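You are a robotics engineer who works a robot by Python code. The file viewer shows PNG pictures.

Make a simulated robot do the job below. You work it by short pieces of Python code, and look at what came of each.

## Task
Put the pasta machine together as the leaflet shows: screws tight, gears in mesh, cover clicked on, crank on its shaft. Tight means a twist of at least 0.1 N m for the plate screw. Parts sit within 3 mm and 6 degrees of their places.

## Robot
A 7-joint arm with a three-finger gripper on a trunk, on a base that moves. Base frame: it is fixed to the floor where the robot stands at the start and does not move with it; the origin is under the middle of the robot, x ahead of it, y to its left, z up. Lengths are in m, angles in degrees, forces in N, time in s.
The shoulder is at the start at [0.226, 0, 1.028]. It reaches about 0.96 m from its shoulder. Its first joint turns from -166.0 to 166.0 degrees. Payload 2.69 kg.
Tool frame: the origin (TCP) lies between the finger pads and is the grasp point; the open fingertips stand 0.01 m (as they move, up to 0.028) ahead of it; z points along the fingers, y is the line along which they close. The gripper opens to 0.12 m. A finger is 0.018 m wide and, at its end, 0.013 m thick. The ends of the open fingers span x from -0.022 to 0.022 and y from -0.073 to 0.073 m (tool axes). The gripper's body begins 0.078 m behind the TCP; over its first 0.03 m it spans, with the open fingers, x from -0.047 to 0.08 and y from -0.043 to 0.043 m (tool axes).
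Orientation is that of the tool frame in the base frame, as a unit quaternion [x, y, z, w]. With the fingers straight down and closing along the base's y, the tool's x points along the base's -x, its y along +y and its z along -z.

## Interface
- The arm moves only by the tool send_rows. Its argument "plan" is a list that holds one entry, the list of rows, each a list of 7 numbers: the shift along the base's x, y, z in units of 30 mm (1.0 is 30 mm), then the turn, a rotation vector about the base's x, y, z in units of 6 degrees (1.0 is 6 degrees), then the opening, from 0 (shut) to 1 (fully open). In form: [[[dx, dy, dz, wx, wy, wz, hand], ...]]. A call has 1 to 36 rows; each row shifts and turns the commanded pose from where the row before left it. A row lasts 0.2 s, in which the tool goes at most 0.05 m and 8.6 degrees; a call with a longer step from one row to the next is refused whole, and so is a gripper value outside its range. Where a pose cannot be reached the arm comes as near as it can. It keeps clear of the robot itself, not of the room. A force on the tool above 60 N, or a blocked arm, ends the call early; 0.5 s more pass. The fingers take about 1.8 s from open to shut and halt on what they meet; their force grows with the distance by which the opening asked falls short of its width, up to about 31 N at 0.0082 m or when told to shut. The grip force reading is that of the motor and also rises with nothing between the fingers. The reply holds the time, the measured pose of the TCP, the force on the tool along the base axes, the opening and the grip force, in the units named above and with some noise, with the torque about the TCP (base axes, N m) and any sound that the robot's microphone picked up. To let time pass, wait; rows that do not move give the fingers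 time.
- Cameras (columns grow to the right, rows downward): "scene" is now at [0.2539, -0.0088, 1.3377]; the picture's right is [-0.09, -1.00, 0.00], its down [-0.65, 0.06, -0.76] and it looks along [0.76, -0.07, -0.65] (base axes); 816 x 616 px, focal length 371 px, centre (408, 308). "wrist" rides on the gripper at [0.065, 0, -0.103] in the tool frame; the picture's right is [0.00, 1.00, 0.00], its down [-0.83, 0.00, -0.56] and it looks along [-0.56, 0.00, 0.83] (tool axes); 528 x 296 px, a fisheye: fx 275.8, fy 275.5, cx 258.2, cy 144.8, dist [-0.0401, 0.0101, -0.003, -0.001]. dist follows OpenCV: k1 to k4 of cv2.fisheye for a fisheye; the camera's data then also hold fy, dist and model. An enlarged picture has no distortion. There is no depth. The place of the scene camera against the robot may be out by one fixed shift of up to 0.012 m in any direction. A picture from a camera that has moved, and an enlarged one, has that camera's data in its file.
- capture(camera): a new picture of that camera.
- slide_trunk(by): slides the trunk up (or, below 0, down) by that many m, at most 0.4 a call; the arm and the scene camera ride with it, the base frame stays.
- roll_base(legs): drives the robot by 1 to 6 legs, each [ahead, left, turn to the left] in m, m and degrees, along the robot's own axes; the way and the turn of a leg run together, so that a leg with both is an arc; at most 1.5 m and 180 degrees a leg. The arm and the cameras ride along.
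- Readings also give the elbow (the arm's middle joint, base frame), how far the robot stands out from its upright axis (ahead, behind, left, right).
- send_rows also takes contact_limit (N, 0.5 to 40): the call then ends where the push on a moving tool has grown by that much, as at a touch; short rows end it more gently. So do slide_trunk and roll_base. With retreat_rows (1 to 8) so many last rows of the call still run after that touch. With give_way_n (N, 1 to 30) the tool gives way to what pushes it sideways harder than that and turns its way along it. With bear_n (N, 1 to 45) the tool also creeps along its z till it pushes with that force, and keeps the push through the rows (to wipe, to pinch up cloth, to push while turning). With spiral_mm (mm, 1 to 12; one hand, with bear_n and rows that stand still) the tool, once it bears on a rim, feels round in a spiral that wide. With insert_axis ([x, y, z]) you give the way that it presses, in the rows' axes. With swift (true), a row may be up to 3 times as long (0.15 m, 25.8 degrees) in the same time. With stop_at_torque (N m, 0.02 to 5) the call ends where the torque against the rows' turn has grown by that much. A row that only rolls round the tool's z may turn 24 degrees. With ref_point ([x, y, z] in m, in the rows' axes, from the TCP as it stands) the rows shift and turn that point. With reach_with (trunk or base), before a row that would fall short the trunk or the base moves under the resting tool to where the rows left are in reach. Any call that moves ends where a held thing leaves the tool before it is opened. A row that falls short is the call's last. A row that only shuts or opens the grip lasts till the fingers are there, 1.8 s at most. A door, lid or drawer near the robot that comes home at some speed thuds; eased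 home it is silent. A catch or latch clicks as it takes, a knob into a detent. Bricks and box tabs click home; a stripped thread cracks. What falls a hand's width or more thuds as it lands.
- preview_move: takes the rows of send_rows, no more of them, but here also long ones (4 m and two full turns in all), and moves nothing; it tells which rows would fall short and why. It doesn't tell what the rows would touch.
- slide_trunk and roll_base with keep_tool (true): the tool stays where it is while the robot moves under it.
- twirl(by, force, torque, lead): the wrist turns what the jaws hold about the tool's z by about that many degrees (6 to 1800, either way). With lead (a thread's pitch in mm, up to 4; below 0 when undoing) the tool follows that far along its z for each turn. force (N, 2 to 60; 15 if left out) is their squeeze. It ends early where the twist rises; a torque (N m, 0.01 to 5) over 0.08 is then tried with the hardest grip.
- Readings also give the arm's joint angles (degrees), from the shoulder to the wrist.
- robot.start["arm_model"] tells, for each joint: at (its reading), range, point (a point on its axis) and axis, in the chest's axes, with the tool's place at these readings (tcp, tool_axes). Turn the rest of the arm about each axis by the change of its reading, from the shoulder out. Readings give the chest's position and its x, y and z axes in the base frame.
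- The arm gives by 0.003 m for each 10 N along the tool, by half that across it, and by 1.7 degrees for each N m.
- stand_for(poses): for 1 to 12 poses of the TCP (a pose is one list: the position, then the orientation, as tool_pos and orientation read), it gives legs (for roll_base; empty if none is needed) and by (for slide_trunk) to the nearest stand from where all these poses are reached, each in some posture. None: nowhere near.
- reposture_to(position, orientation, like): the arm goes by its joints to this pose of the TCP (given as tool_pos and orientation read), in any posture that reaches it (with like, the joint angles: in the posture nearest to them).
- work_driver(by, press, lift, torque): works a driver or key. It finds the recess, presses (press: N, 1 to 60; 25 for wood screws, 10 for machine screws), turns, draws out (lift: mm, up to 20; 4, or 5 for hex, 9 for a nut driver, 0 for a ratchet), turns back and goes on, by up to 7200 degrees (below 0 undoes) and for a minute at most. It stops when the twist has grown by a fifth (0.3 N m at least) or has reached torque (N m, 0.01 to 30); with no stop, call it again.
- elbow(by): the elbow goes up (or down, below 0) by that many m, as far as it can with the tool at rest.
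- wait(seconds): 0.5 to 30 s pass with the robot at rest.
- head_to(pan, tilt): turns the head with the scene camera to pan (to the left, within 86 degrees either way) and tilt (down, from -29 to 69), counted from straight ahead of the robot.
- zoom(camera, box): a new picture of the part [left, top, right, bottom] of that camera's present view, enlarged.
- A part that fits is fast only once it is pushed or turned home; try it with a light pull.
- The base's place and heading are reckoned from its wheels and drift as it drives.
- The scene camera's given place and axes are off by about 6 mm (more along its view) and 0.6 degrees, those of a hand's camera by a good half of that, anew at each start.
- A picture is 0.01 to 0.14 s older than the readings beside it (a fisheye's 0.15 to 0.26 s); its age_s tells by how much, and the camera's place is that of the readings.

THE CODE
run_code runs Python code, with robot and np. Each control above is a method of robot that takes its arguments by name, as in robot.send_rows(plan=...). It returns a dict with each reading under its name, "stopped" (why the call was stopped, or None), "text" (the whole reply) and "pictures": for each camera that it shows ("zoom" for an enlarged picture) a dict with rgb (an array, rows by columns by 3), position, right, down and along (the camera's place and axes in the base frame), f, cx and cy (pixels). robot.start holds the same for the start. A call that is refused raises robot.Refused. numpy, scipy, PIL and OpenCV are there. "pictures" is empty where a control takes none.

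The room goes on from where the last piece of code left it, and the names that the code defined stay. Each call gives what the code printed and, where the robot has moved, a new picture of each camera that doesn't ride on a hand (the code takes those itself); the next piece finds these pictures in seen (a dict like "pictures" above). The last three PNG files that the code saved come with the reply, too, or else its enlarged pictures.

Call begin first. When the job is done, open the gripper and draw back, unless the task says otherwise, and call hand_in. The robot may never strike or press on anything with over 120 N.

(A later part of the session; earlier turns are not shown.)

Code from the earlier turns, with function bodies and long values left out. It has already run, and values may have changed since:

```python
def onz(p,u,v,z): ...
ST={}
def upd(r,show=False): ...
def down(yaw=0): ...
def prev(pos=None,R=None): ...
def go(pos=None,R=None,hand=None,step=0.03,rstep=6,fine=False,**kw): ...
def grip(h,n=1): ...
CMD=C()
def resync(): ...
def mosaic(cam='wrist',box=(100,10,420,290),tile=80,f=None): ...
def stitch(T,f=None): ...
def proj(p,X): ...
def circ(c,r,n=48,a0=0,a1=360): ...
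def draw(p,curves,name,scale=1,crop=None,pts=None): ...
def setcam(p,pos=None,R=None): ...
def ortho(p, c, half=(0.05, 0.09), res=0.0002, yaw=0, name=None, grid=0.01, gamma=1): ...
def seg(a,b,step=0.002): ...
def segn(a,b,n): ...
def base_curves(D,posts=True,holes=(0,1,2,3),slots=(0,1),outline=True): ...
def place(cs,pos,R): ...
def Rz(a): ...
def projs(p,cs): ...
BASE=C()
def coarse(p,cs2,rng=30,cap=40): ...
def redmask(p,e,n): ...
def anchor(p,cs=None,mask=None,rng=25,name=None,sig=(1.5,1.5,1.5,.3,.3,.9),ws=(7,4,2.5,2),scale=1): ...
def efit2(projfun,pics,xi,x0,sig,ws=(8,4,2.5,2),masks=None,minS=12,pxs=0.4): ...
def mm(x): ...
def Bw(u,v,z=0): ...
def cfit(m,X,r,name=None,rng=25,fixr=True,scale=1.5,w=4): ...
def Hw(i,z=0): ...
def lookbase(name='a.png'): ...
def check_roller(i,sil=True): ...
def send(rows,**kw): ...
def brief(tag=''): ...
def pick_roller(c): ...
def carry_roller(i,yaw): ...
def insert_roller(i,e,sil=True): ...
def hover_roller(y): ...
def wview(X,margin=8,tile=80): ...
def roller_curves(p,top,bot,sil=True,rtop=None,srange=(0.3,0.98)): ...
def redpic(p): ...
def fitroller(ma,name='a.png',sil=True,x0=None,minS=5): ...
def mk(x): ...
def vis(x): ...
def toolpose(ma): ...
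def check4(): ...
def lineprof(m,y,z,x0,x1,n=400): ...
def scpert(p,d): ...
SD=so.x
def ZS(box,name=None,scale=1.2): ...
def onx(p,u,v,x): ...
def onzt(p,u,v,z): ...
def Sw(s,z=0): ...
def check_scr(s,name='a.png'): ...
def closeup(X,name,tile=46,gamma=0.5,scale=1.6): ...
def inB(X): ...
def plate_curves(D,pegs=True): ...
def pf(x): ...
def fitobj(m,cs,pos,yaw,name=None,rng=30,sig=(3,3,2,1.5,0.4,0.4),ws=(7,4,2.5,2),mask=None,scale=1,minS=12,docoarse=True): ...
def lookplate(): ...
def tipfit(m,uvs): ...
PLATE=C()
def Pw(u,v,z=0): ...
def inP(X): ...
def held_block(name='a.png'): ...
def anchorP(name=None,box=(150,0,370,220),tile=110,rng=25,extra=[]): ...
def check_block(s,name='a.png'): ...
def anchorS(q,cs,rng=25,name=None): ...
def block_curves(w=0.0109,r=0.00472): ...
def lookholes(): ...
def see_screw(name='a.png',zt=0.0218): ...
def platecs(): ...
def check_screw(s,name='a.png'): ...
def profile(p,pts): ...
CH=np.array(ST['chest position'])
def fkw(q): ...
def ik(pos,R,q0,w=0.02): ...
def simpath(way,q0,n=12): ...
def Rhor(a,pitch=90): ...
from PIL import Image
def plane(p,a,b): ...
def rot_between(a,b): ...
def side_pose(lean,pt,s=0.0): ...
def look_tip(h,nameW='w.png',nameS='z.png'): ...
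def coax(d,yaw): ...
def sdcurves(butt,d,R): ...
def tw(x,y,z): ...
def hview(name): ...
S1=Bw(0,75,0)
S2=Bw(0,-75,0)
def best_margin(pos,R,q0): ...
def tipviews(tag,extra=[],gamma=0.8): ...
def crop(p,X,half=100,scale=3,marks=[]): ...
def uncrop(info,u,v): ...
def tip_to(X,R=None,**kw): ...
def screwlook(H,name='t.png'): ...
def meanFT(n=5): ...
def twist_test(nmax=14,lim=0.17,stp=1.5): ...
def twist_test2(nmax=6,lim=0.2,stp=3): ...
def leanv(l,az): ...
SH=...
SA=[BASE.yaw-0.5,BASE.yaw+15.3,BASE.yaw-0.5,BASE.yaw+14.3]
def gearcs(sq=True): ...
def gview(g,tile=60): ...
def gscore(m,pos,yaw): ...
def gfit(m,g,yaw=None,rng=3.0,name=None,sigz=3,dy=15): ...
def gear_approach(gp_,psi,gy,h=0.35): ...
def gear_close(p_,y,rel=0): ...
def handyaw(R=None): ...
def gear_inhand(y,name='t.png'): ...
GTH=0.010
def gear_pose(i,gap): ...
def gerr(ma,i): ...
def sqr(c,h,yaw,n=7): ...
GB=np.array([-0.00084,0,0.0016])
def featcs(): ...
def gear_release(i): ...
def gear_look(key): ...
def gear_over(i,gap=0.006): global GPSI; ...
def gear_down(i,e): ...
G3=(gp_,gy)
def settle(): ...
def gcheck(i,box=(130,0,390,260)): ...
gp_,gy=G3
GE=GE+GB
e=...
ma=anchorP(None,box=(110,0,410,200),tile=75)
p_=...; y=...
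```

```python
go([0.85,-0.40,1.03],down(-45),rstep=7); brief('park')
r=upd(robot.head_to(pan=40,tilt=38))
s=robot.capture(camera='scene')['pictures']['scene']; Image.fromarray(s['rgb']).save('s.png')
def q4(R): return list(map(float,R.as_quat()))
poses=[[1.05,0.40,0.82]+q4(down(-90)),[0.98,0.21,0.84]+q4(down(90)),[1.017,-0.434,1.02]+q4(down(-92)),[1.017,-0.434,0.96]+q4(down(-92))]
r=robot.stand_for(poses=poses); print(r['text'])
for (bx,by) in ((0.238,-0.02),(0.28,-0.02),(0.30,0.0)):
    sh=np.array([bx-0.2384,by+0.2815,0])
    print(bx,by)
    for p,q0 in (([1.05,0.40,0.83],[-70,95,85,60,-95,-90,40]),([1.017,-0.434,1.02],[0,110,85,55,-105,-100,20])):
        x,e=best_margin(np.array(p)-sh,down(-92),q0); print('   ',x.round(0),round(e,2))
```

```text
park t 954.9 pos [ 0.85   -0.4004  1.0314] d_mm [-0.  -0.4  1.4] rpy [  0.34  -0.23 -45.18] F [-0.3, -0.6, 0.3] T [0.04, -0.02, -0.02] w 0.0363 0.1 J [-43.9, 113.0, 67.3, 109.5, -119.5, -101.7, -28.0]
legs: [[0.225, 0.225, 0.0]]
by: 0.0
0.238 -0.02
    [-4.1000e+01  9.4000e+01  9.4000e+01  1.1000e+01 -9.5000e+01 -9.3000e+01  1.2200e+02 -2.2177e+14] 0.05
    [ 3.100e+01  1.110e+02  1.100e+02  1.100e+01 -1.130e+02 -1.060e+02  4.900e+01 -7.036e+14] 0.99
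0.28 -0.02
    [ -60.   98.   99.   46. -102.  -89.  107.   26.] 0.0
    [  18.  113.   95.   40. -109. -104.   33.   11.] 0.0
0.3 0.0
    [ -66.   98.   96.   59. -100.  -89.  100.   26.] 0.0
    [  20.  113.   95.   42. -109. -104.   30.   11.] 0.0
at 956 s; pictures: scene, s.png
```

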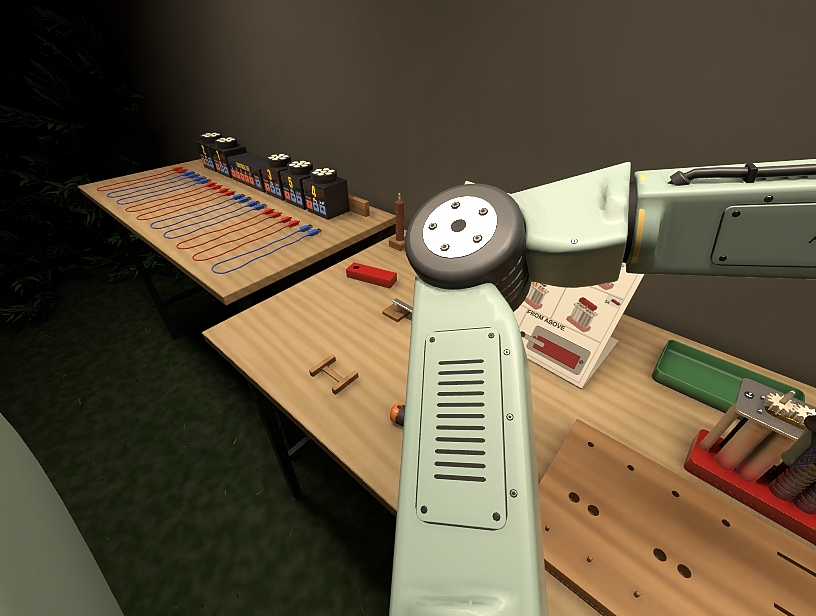

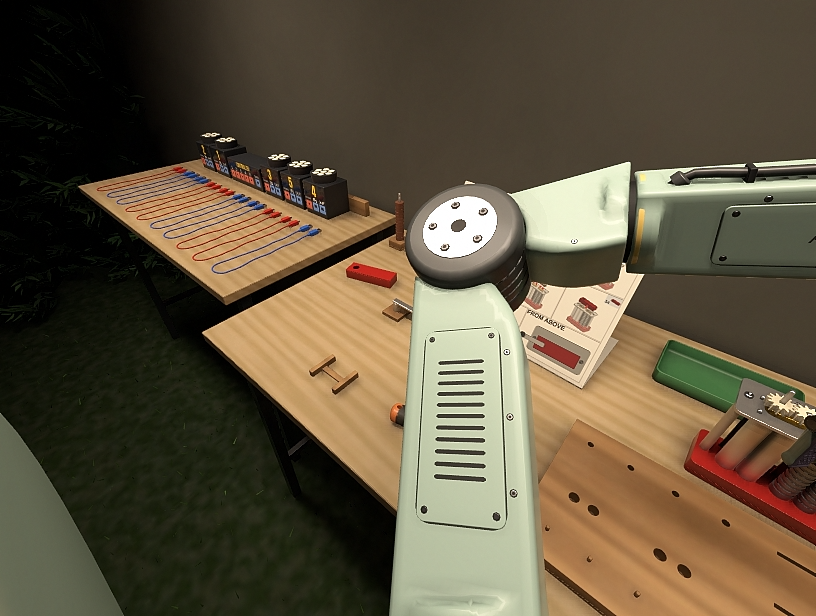

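```python
print(CH, ST['chest position'])
dCH=CH-np.array([0.3623,-0.2809,1.0289])
r=upd(robot.roll_base(legs=[[0.0,0.275,0.0],[0.052,0,0]])); print(r['text']); resync()
CH=np.array(ST['chest position'])+dCH
go([0.80,-0.30,1.03],down(-45),rstep=7); brief('park')
r=upd(robot.head_to(pan=28,tilt=45))
s=robot.capture(camera='scene')['pictures']['scene']; Image.fromarray(s['rgb']).save('s.png')
```

```text
[ 0.3612 -0.2809  1.0246] [0.3613, -0.2811, 1.0218]
time_s: 960.1
tool_pos: [0.9, -0.1327, 1.032]
orientation: [0.38, 0.925, 0.001, 0.0]
force: [0.9, -0.9, -0.4]
torque: [-0.01, 0.0, 0.03]
grip_width: 0.0363
finger_force: 0.0
joint angles: [-43.7, 113.0, 67.5, 109.3, -119.7, -101.9, -27.9]
elbow: [0.7644, 0.1877, 1.1755]
trunk travel left (down, up): [-0.6, 0.013]
robot x, y, heading: [0.2864, -0.0145, 0.9]
stands out: [0.662, 0.306, 0.306, 0.306]
chest position: [0.411, -0.0165, 1.0227]
chest axes: [[0.9999, 0.0127, 0.0003], [-0.0127, 0.9999, 0.0], [-0.0003, 0.0, 1.0]]
head pan, tilt: [39.9, 37.9]
park t 962.0 pos [ 0.8017 -0.3     1.0287] d_mm [ 1.7  0.  -1.3] rpy [  0.17   0.19 -44.56] F [0.5, -0.1, 0.3] T [-0.01, 0.0, -0.02] w 0.0363 0.1 J [-17.0, 115.0, 69.3, 109.5, -120.8, -99.5, -54.3]
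at 963 s; pictures: scene, s.png
```

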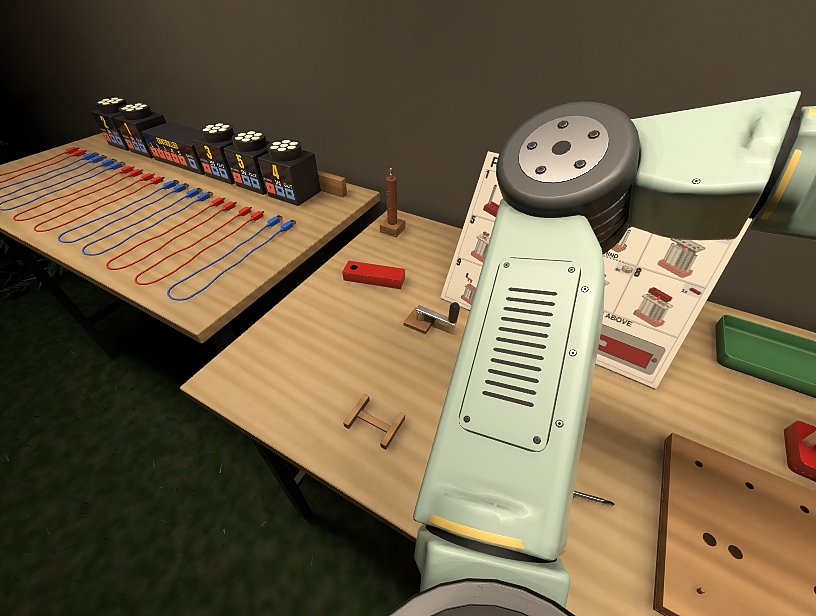

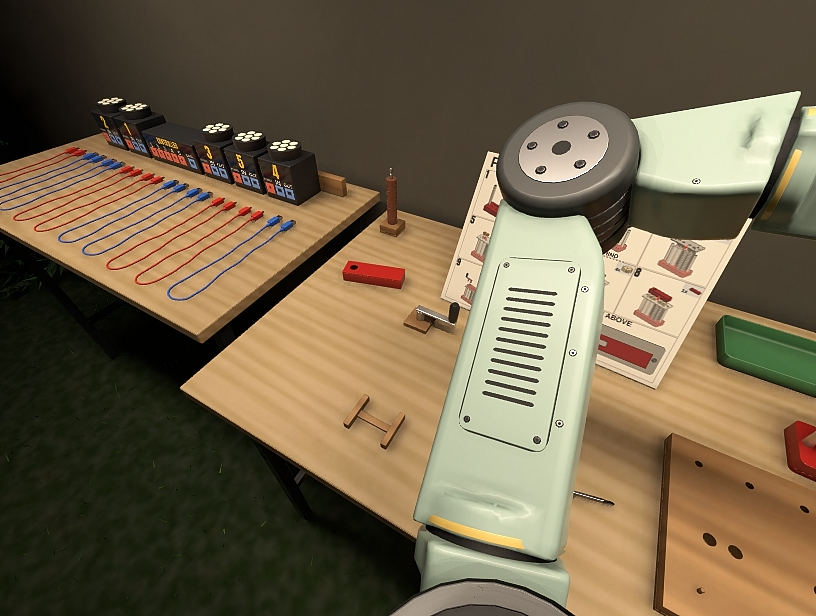

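```python
zc=ZS([325,240,425,315],'z1.png',scale=1.3); zk=ZS([390,285,470,345],'z2.png',scale=1.3)
prev([1.01,-0.42,1.03],down(-2.3))
prev([1.017,-0.434,1.02],down(-92))
```

```text
every row is in reach
every row is in reach
at 963 s; pictures: scene, z1.png, z2.png
```

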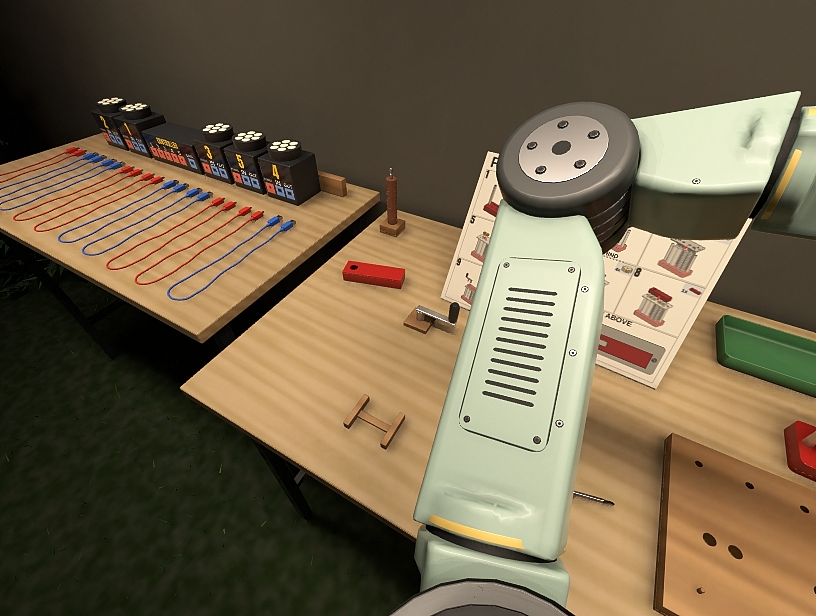

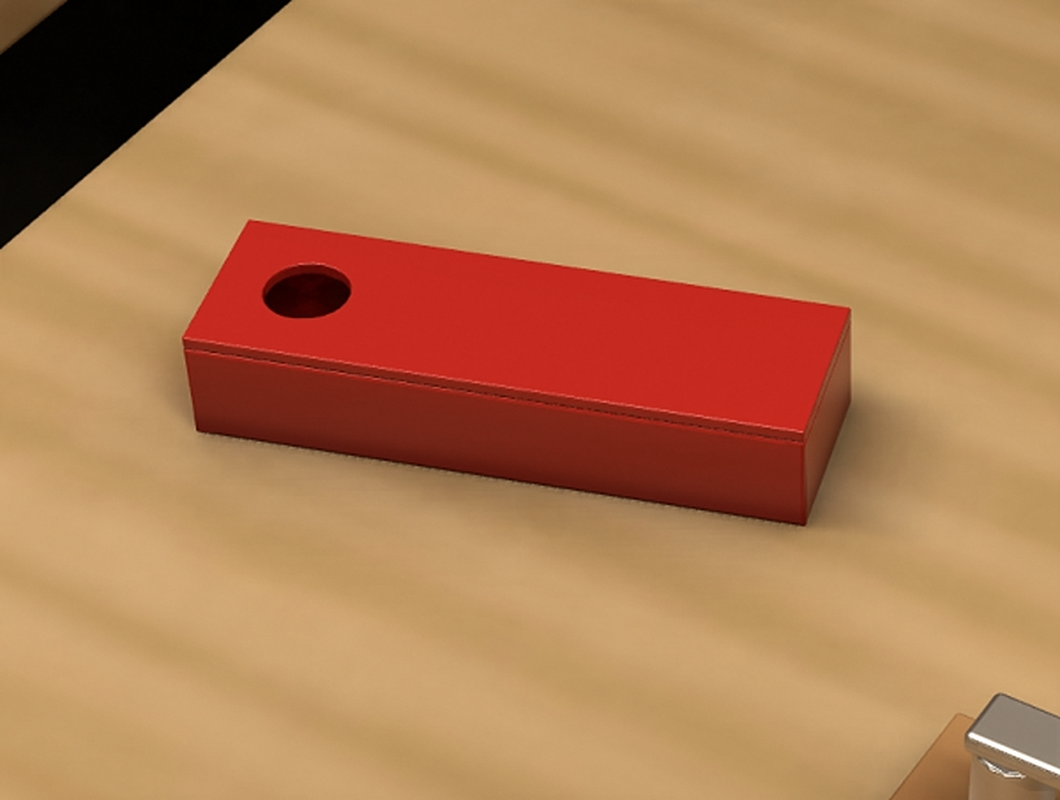

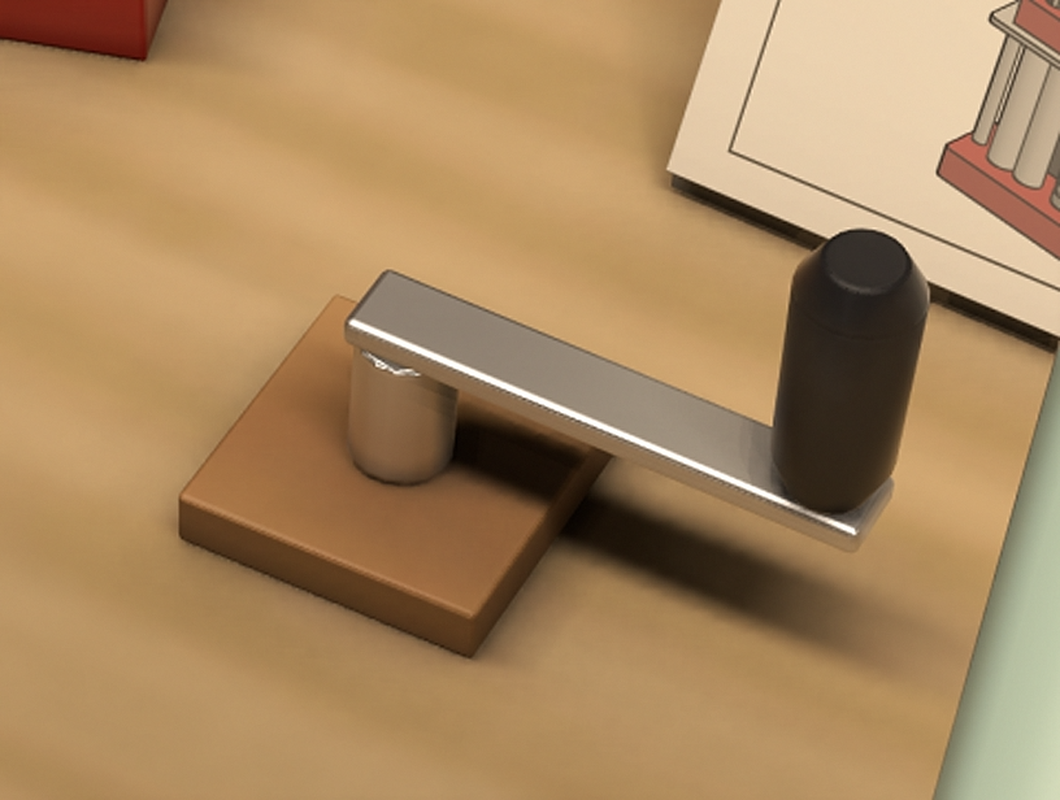

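```python
ZT=0.7785
cpts=[onz(zc,u/1.3,v/1.3,ZT+0.025) for u,v in ((249,220),(851,308),(803,431),(183,337))]
print(np.array(cpts).round(4), onz(zc,307/1.3,290/1.3,ZT+0.025), [onz(zc,u/1.3,v/1.3,ZT).round(4) for u,v in ((806,524),(197,431))])
r=upd(robot.head_to(pan=-35,tilt=40))
go([0.93,-0.38,1.04],down(-92),rstep=7); go([1.012,-0.44,1.035],step=0.02,hand=0.7); settle(); brief('over')
m=setcam(stitch(mosaic('wrist',(130,0,390,260),90))); draw(m,platecs()+featcs(),'a.png',0.7)
```

```text
[[1.0551 0.473  0.8035]
 [1.0927 0.3449 0.8035]
 [1.0534 0.334  0.8035]
 [1.016  0.4618 0.8035]] [1.0415 0.4482 0.8035] [array([1.0531, 0.3334, 0.7785]), array([1.0152, 0.4613, 0.7785])]
over t 968.8 pos [ 1.0125 -0.4378  1.0329] d_mm [ 0.5  2.2 -2.1] rpy [ -0.     0.16 -92.11] F [0.0, -0.4, -0.2] T [0.04, 0.04, 0.0] w 0.0838 0.1 J [19.3, 108.5, 81.8, 40.9, -96.4, -109.3, 30.2]
at 969 s; pictures: scene, a.png
```

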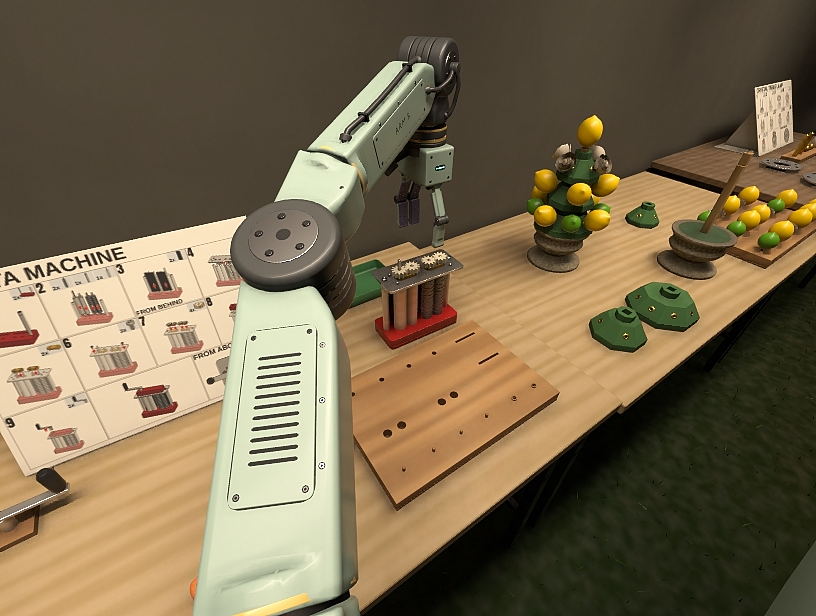

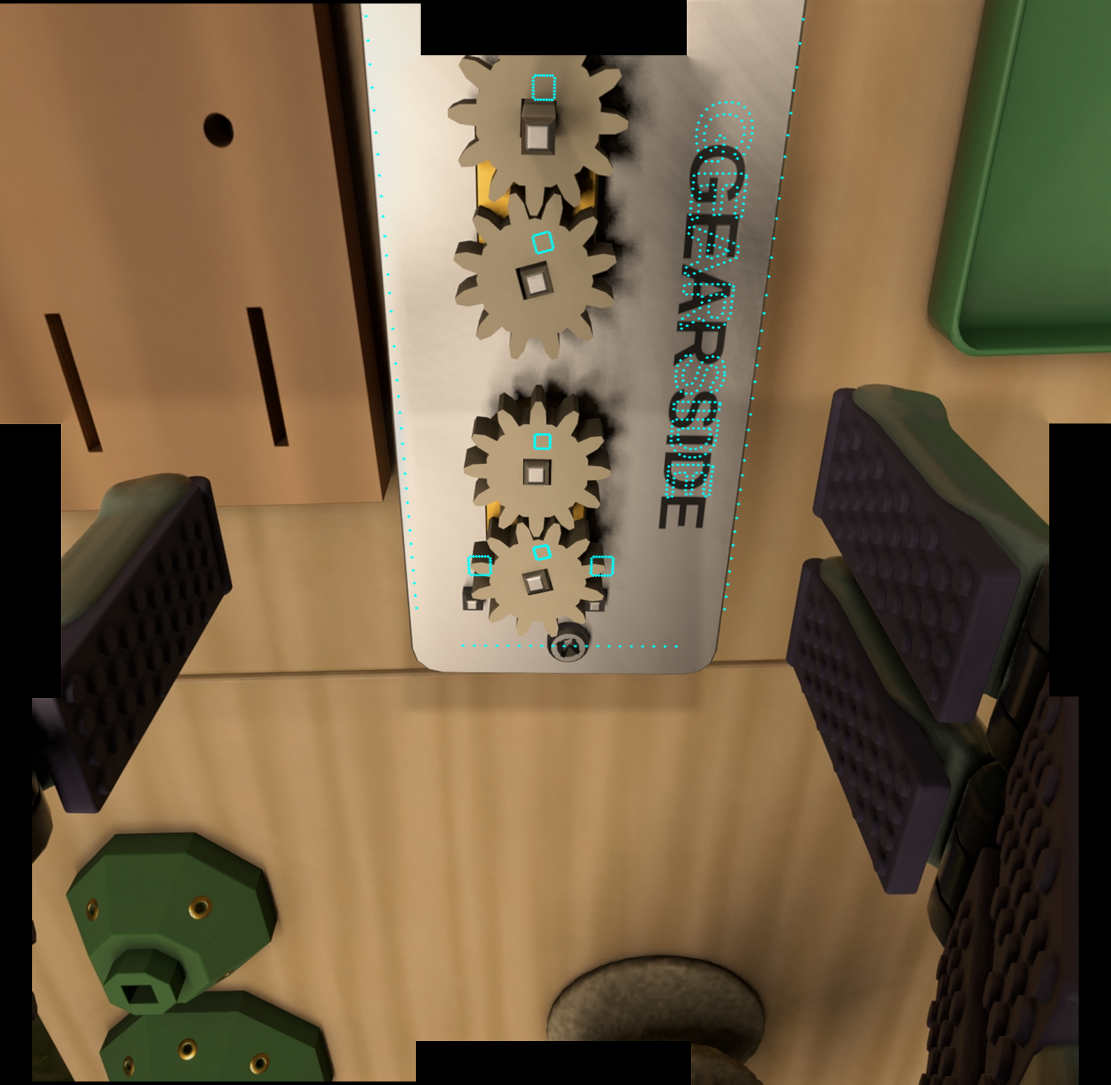

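```python
def shift_world(dp,dyaw):
    global SH,SA,S1,S2
    c=PLATE.p.copy(); f=lambda X: c+np.array(dp)+Rz(dyaw).apply(np.array(X)-c)
    BASE.p=f(BASE.p); BASE.yaw+=dyaw; SH=[f(x) for x in SH]; SA=[a+dyaw for a in SA]; S1=f(S1); S2=f(S2); PLATE.p=f(PLATE.p); PLATE.yaw+=dyaw
tips=[(537,137),(535,283),(535,473),(534,582)]
dd=np.mean([onz(m,u/0.7,v/0.7,SH[i][2])-SH[i] for i,(u,v) in enumerate(tips)],0); print(dd)
shift_world(dd,0)
ma=anchor(m,cs=platecs(),rng=15)
d=ma['d']; shift_world(-d[:3]/1000,-d[5])
ma=anchor(m,cs=platecs(),rng=15)
draw(ma,platecs()+featcs(),'a.png',1,crop=(450,0,1200,1000)); print(PLATE.p,PLATE.yaw)
```

```text
[-0.0018 -0.0072  0.    ]
anchor d [ 0.22 -1.13 -1.65  0.49  0.36  0.38] shift [4. 4.] inl 429 / 441 med 0.25
anchor d [ 0.01  0.06 -0.    0.5   0.36  0.  ] shift [4. 6.] inl 430 / 441 med 0.25
[ 1.0216 -0.4405  0.9311] -2.5658030322312158
at 969 s; pictures: a.png
```

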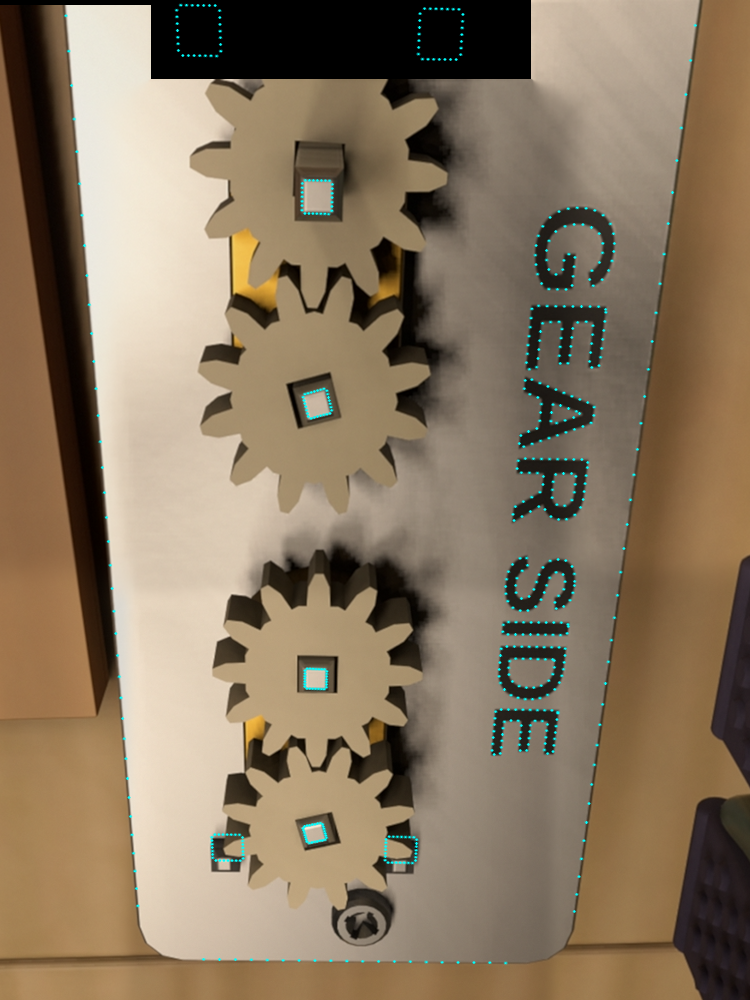

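```python
r=upd(robot.head_to(pan=30,tilt=42))
go([0.86,-0.25,1.03],down(-80),hand=0.5); go([0.85,0.05,1.0]); brief('a'); go([0.90,0.30,0.97],down(-73.6)); brief('b'); print(ST['elbow'])
CC=np.array([1.054,0.403,ZT+0.025]); CY=16.4
prev([1.054,0.403,0.90])
go([1.0,0.39,0.93]); go([1.056,0.395,0.90],step=0.02); settle(); brief('over'); print(ST['elbow'])
def covcs(W=0.0407,L=0.1335,hv=0.0467,hr=0.0095,hu=0.0):
    a,b=W/2,L/2; m_=0.002
    return [seg([a,-b+m_,0],[a,b-m_,0],0.002),seg([-a,-b+m_,0],[-a,b-m_,0],0.002),seg([-a+m_,b,0],[a-m_,b,0],0.001),seg([-a+m_,-b,0],[a-m_,-b,0],0.001),circ([hu,hv,0],hr,48)]
m=setcam(stitch(mosaic('wrist',(170,0,350,250),85)))
draw(m,place(covcs(),CC,Rz(CY)),'a.png',0.7)
```

```text
a t 975.4 pos [0.8523 0.0489 0.9972] d_mm [ 2.3 -1.1 -2.8] rpy [ -0.25  -0.06 -80.18] F [-0.5, -0.4, -0.5] T [0.02, -0.03, -0.01] w 0.0601 0.0 J [-75.4, 104.5, 63.2, 123.6, -117.8, -103.0, 26.0]
b t 977.7 pos [0.9016 0.297  0.9681] d_mm [ 1.6 -3.  -1.9] rpy [  0.05  -0.25 -73.74] F [0.2, 0.2, -0.3] T [-0.03, 0.02, 0.04] w 0.0601 0.0 J [-88.1, 102.3, 75.4, 97.0, -104.6, -102.5, 62.3]
[0.5544, 0.3345, 1.1176]
every row is in reach
over t 980.8 pos [1.0582 0.3945 0.8992] d_mm [ 2.2 -0.5 -0.8] rpy [ -0.11  -0.23 -73.58] F [-0.1, -0.2, -0.1] T [0.0, -0.01, -0.02] w 0.0601 0.1 J [-59.1, 98.5, 86.9, 45.2, -94.1, -98.3, 87.7]
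[0.7214, 0.2762, 1.0819]
at 981 s; pictures: scene, a.png
```

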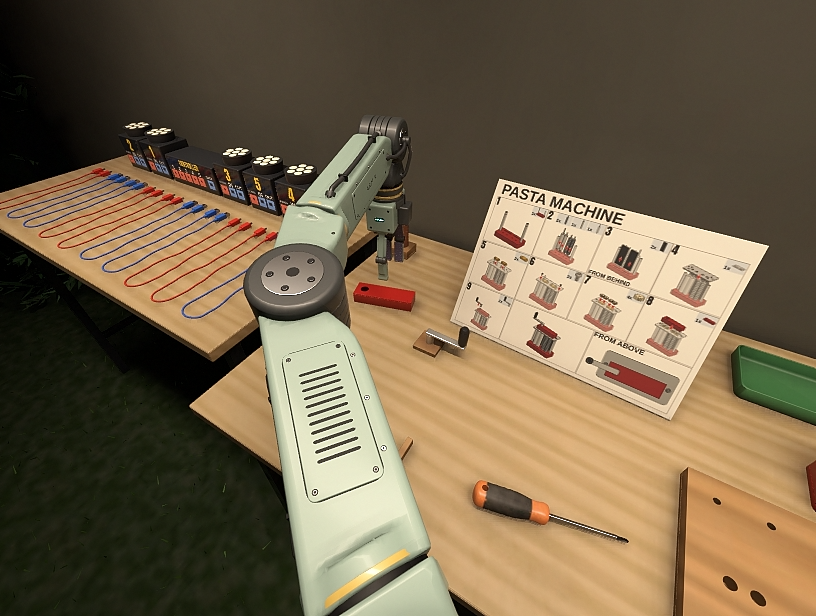

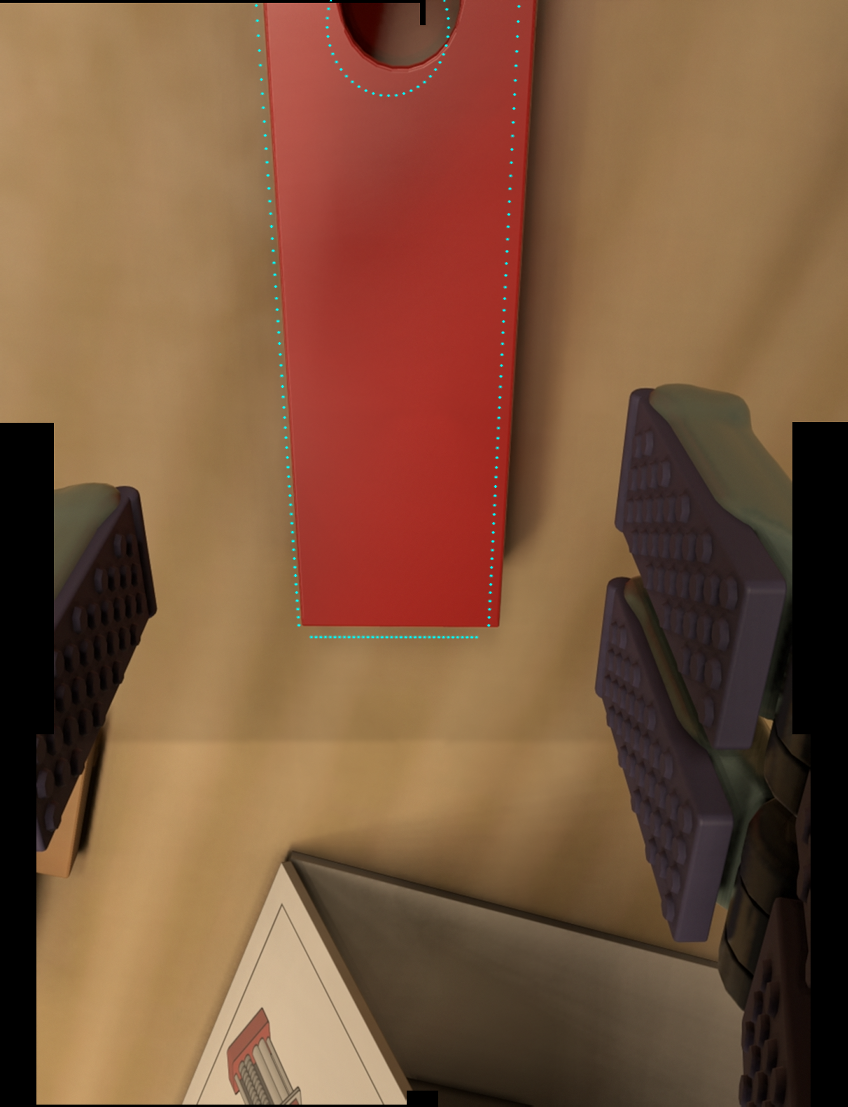

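```python
m1=m
go(CMD.p+CMD.R.apply([0.045,0,0]),step=0.015); settle(); brief('shift')
m2=setcam(stitch(mosaic('wrist',(190,10,330,250),80)))
def covfit(ms,x0,sig,ws=(14,8,4,2.5)):
    # x: px,py,pz(mm),yaw,W,L,hr(mm),hu ; per-view offsets for views after the first
    def pf(x):
        cs=place(covcs(x[4]/1000,x[5]/1000,0.04642,x[6]/1000,x[7]/1000),x[:3]/1000,Rz(x[3])); return cs
    n0=[len(c) for c in pf(x0)]
    def cur(x):
        a,b=x[4]/2000,x[5]/2000
        cs=[np.linspace([a,-b+.002,0],[a,b-.002,0],60),np.linspace([-a,-b+.002,0],[-a,b-.002,0],60),np.linspace([-a+.002,b,0],[a-.002,b,0],30),np.linspace([-a+.002,-b,0],[a-.002,-b,0],30),circ([x[7]/1000,0.04642,0],x[6]/1000,48)]
        return place(cs,x[:3]/1000,Rz(x[3]))
    x,info=efit2(lambda x:[projs(m_,cur(x)) for m_ in ms],ms,x0,x0,sig,ws=ws,minS=5)
    print(x.round(2),info['inl'],info['n'],info['sd'].round(2)); return x,cur(x)
x0=np.r_[1055,406.5,806,16.4,40.7,133.5,9.5,0]
xc,cs=covfit([m2],x0,(3,3,3,1,2,3,1,0.01))
draw(m2,cs,'a.png',0.8)
```

```text
shift t 982.2 pos [1.0438 0.437  0.8984] d_mm [ 0.5 -1.2 -1.6] rpy [ -0.09  -0.07 -73.74] F [-1.1, 0.0, 0.6] T [0.01, 0.03, 0.01] w 0.0601 0.1 J [-57.7, 98.2, 86.6, 35.7, -92.2, -98.7, 96.0]
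[1056.2   408.02  806.27   16.19   41.83  133.51    9.37    0.  ] 221 228 [0.03 0.07 0.17 0.02 0.05 0.11 0.03 0.01]
at 982 s; pictures: scene, a.png
```

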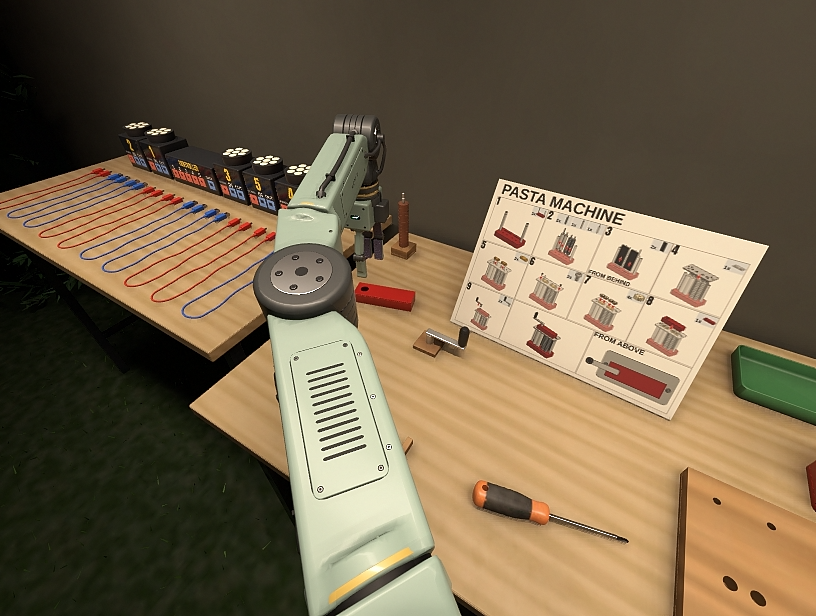

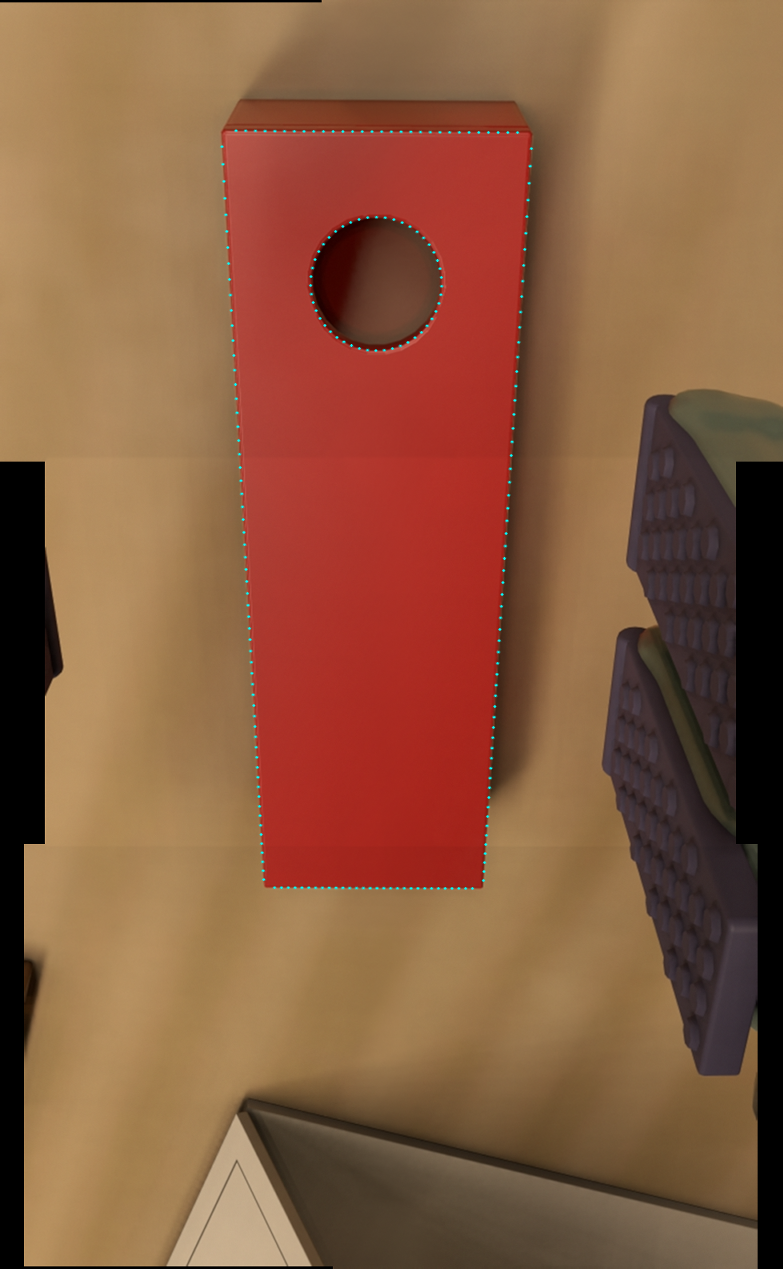

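```python
CW,CL,CHR=0.04183,0.13351,0.00937
CC=xc[:3]/1000; CY=xc[3]
e_=CC+Rz(CY).apply([0,CL/2,0])
hs=[h for h in np.arange(15,35,0.1) if proj(m2,e_-[0,0,h/1000])[0][1]*0.8<=100.5]; print('height',hs[:1])
def covmodel(H=None):
    a,b=CW/2,CL/2
    return [np.linspace([a,-b+.002,0],[a,b-.002,0],60),np.linspace([-a,-b+.002,0],[-a,b-.002,0],60),np.linspace([-a+.002,b,0],[a-.002,b,0],30),np.linspace([-a+.002,-b,0],[a-.002,-b,0],30),circ([0,0.04642,0],CHR,48)]
go([CC[0],CC[1],0.85],down(CY-90),hand=0.48,step=0.02); settle(); brief('pre')
m=setcam(stitch(mosaic('wrist',(170,0,350,250),85)))
p_,R_,y=fitobj(m,covmodel(),CC,CY,rng=30,sig=(3,3,2,1,0.3,0.3),ws=(10,6,3,2),minS=5)
print('tool',CMD.R.inv().apply(p_-CMD.p)*1000)
go([p_[0],p_[1],0.82],down(y-90),step=0.005,contact_limit=3)
r=go([CMD.p[0],CMD.p[1],0.80],step=0.002,contact_limit=2.5); brief('touch')
go(CMD.p+[0,0,0.004],step=0.002); settle(); brief('raised')
m=setcam(stitch(mosaic('wrist',(170,0,350,250),85)))
p_,R_,y=fitobj(m,covmodel(),p_,y,rng=30,sig=(3,3,2,1,0.3,0.3),ws=(10,6,3,2),minS=5,name='a.png',scale=0.7)
print('tool',CMD.R.inv().apply(p_-CMD.p)*1000)
```

```text
height [np.float64(26.29999999999996)]
pre t 983.7 pos [1.0566 0.4071 0.8503] d_mm [ 0.4 -0.9  0.3] rpy [ -0.02  -0.16 -73.58] F [-0.6, -0.2, 0.0] T [-0.01, 0.01, 0.0] w 0.0574 0.2 J [-59.8, 94.6, 88.7, 45.3, -92.5, -94.2, 88.7]
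obj [1055.85  408.06  805.79   15.96   -0.18   -0.12] inl 166 / 193 sd [0.01 0.03 0.07 0.02 0.06 0.14]
tool [ 0.1336 -0.3298 44.2124]
STOPPED: stopped in row 8: the force on the tool changed by as much as was aske
touch t 987.7 pos [1.0586 0.407  0.8078] d_mm [ 2.8 -1.1  0. ] rpy [  0.07  -0.09 -74.15] F [-0.5, -1.1, 0.2] T [-0.02, 0.02, -0.02] w 0.0572 0.1 J [-59.7, 90.9, 88.9, 45.3, -90.0, -91.4, 89.2]
raised t 988.9 pos [1.0564 0.4091 0.811 ] d_mm [ 0.6  1.  -0.8] rpy [  0.07  -0.09 -74.15] F [0.2, 0.1, -0.7] T [-0.01, 0.05, -0.04] w 0.0576 0.1 J [-60.0, 91.2, 88.7, 45.8, -90.1, -91.8, 89.1]
obj [1054.79  407.08  805.49   16.25   -0.14   -0.14] inl 140 / 194 sd [0.01 0.02 0.04 0.01 0.04 0.1 ]
tool [-0.6512 -1.2883  6.311 ]
at 989 s; pictures: scene, a.png
```

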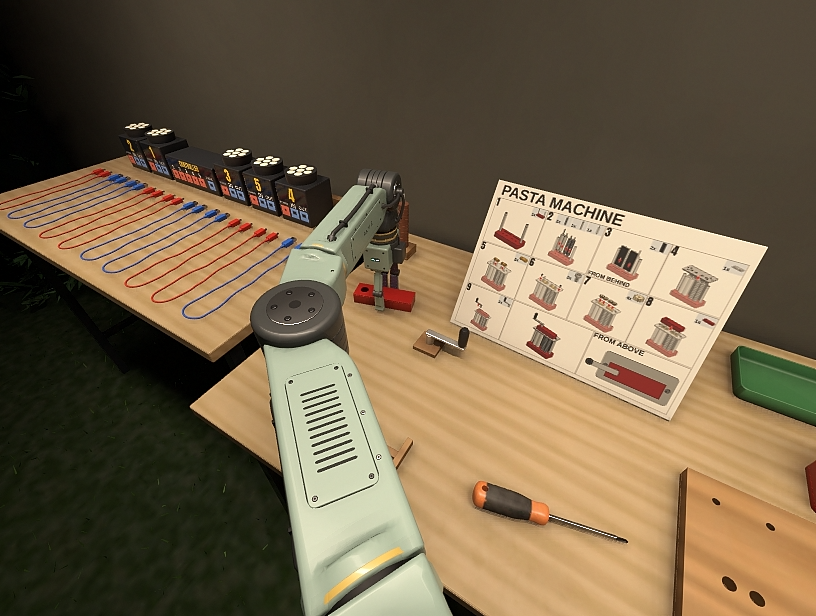

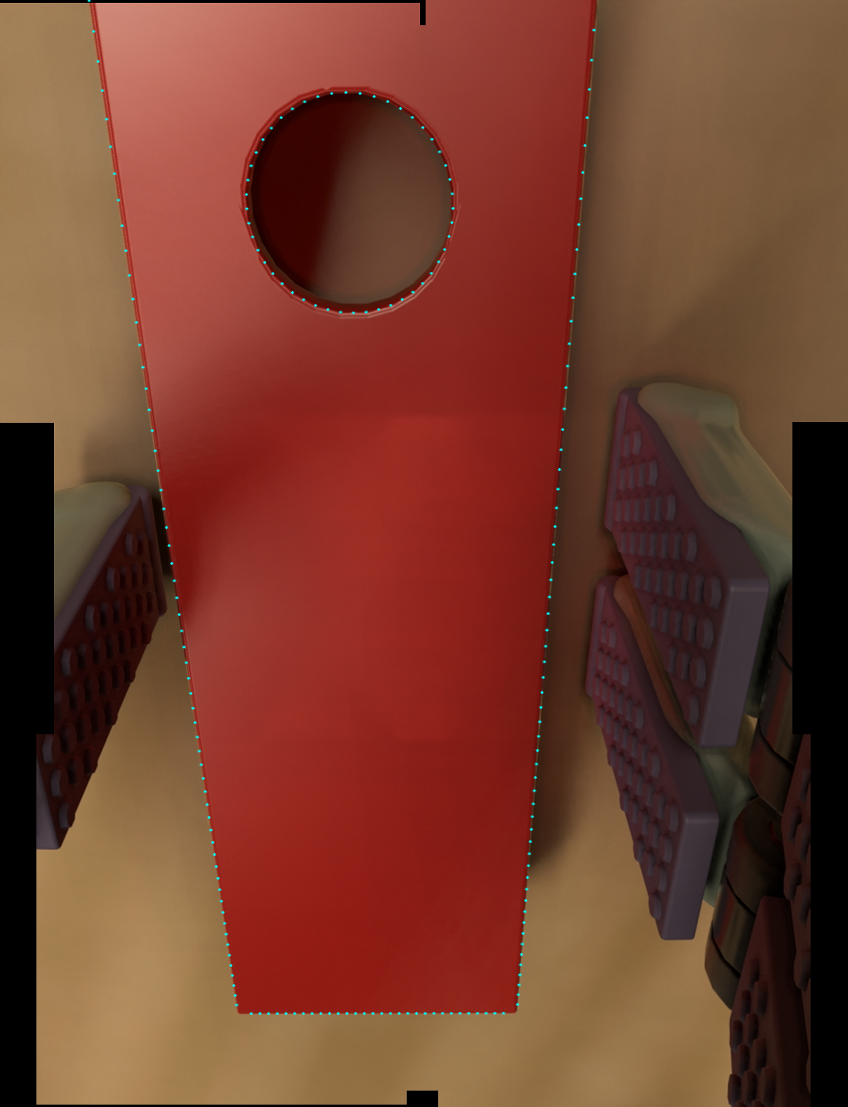

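```python
go(CMD.p+CMD.R.apply([-0.0005,-0.001,0]),step=0.002)
grip(0.38); grip(0.2,2); brief('closed')
go(CMD.p+[0,0,0.02],step=0.005,contact_limit=6); go(CMD.p+[0,0,0.05],step=0.015); settle(); brief('lifted')
def cov_inhand(name='a.png',guess=(0,0,0.0063),m=None):
    if m is None: m=setcam(stitch(mosaic('wrist',(170,0,350,250),85)))
    p_,R_,y=fitobj(m,covmodel(),CMD.p+CMD.R.apply(guess),handyaw()+90,rng=20,sig=(3,3,2,1,1,1),ws=(8,5,3,2),minS=5,name=name,scale=0.7)
    e=CMD.R.inv().apply(p_-CMD.p); Rr=CMD.R.inv()*R_; print('tool',(e*1000).round(2),'rel',(down(-90)*Rr).as_rotvec(degrees=True).round(2))
    return e,Rr
CE,CR=cov_inhand()
```

```text
NOTE: ['mean force: [-0.07, 0.23, -0.32]']
  NOTE: ['mean force: [-0.09, 0.05, -0.01]']
closed t 991.1 pos [1.0549 0.4063 0.8108] d_mm [-0.1 -1.  -1. ] rpy [  0.05  -0.25 -74.15] F [1.0, -0.9, 0.0] T [-0.02, 0.03, -0.05] w 0.0422 31.1 J [-60.4, 91.1, 88.6, 46.6, -90.0, -91.8, 88.6]
lifted t 994.2 pos [1.0574 0.408  0.8801] d_mm [ 2.4  0.7 -1.7] rpy [ -0.02  -0.16 -74.31] F [0.6, -0.4, -0.2] T [0.01, 0.0, 0.0] w 0.0422 31.2 J [-58.8, 95.9, 85.0, 43.1, -90.5, -97.7, 90.3]
obj [1054.82  407.63  875.57   16.17   -0.13   -0.04] inl 135 / 194 sd [0.01 0.02 0.05 0.01 0.05 0.11]
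tool [ 0.37 -0.11  6.23] rel [-0.14  0.    0.21]
at 994 s; pictures: scene, a.png
```

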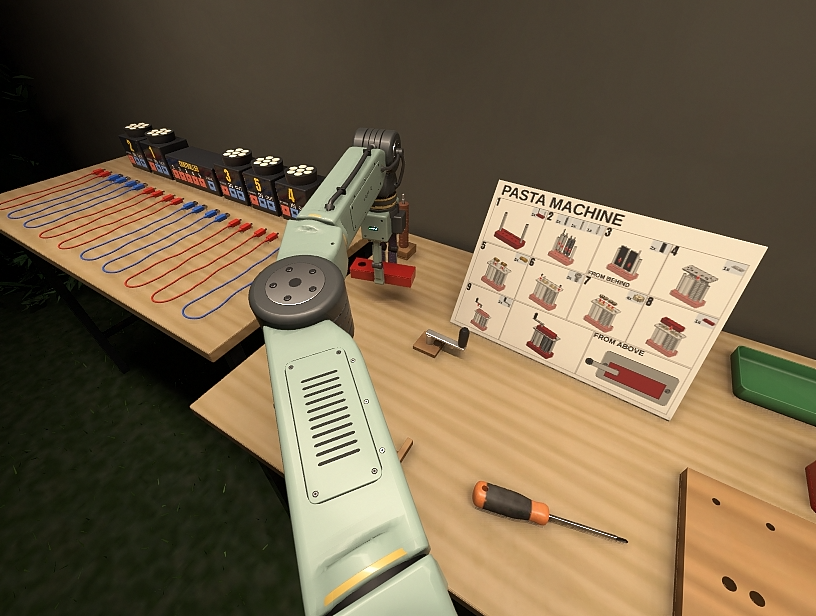

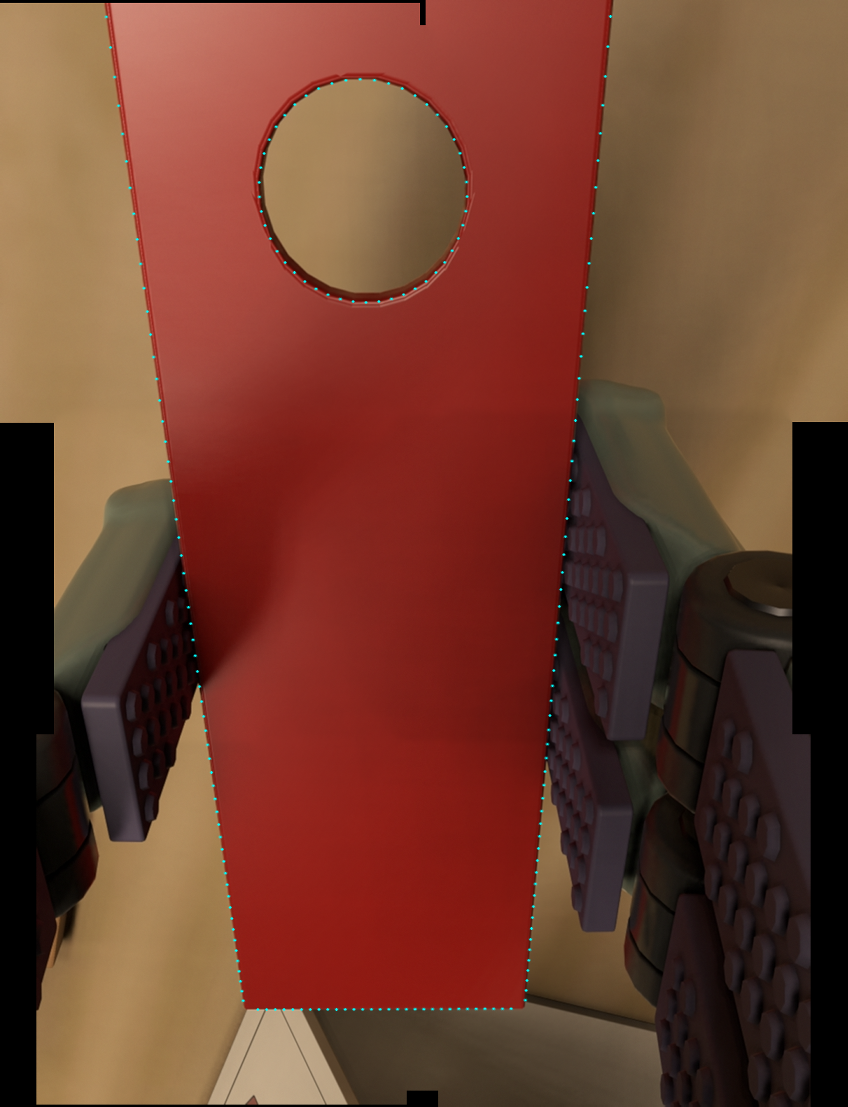

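```python
CHT=0.0258
def cov_pose(gap):
    Rc_=Rz(PLATE.yaw); R=Rc_*CR.inv(); R=down(handyaw(R))
    return Pw(-7.7,0,0)+[0,0,gap+CHT]-R.apply(CE),R
go([0.92,0.37,0.96]); go([0.85,0.1,1.0],down(-80)); 
r=upd(robot.head_to(pan=-38,tilt=36))
p,R=cov_pose(0.048); print(p,handyaw(R))
go([0.87,-0.28,1.03],R); go([0.95,-0.40,1.03]); go(p+[0,0,0.015],step=0.02); go(p,step=0.004,contact_limit=3); settle(); brief('over')
m=setcam(stitch(mosaic('wrist',(130,0,390,260),90))); draw(m,platecs()+featcs(),'a.png',0.7)
s0=robot.capture(camera='scene')['pictures']['scene']; c=proj(scpert(s0,SD),Pw(-7.7,0,25))[0]; print(c)
zs=ZS([int(c[0]-56),int(c[1]-42),int(c[0]+56),int(c[1]+42)],None); draw(zs,platecs()+featcs(),'z.png',1.5)
```

```text
[ 1.014  -0.4405  1.0111] -92.77671165067818
over t 1007.7 pos [ 1.0148 -0.44    1.0101] d_mm [ 0.8  0.5 -1. ] rpy [ -0.24  -0.09 -92.59] F [1.1, 0.0, -1.1] T [-0.01, -0.05, 0.02] w 0.0422 30.6 J [17.8, 109.7, 89.7, 43.6, -103.8, -104.4, 30.2]
[405.5311 288.9183]
at 1008 s; pictures: scene, a.png, z.png
```

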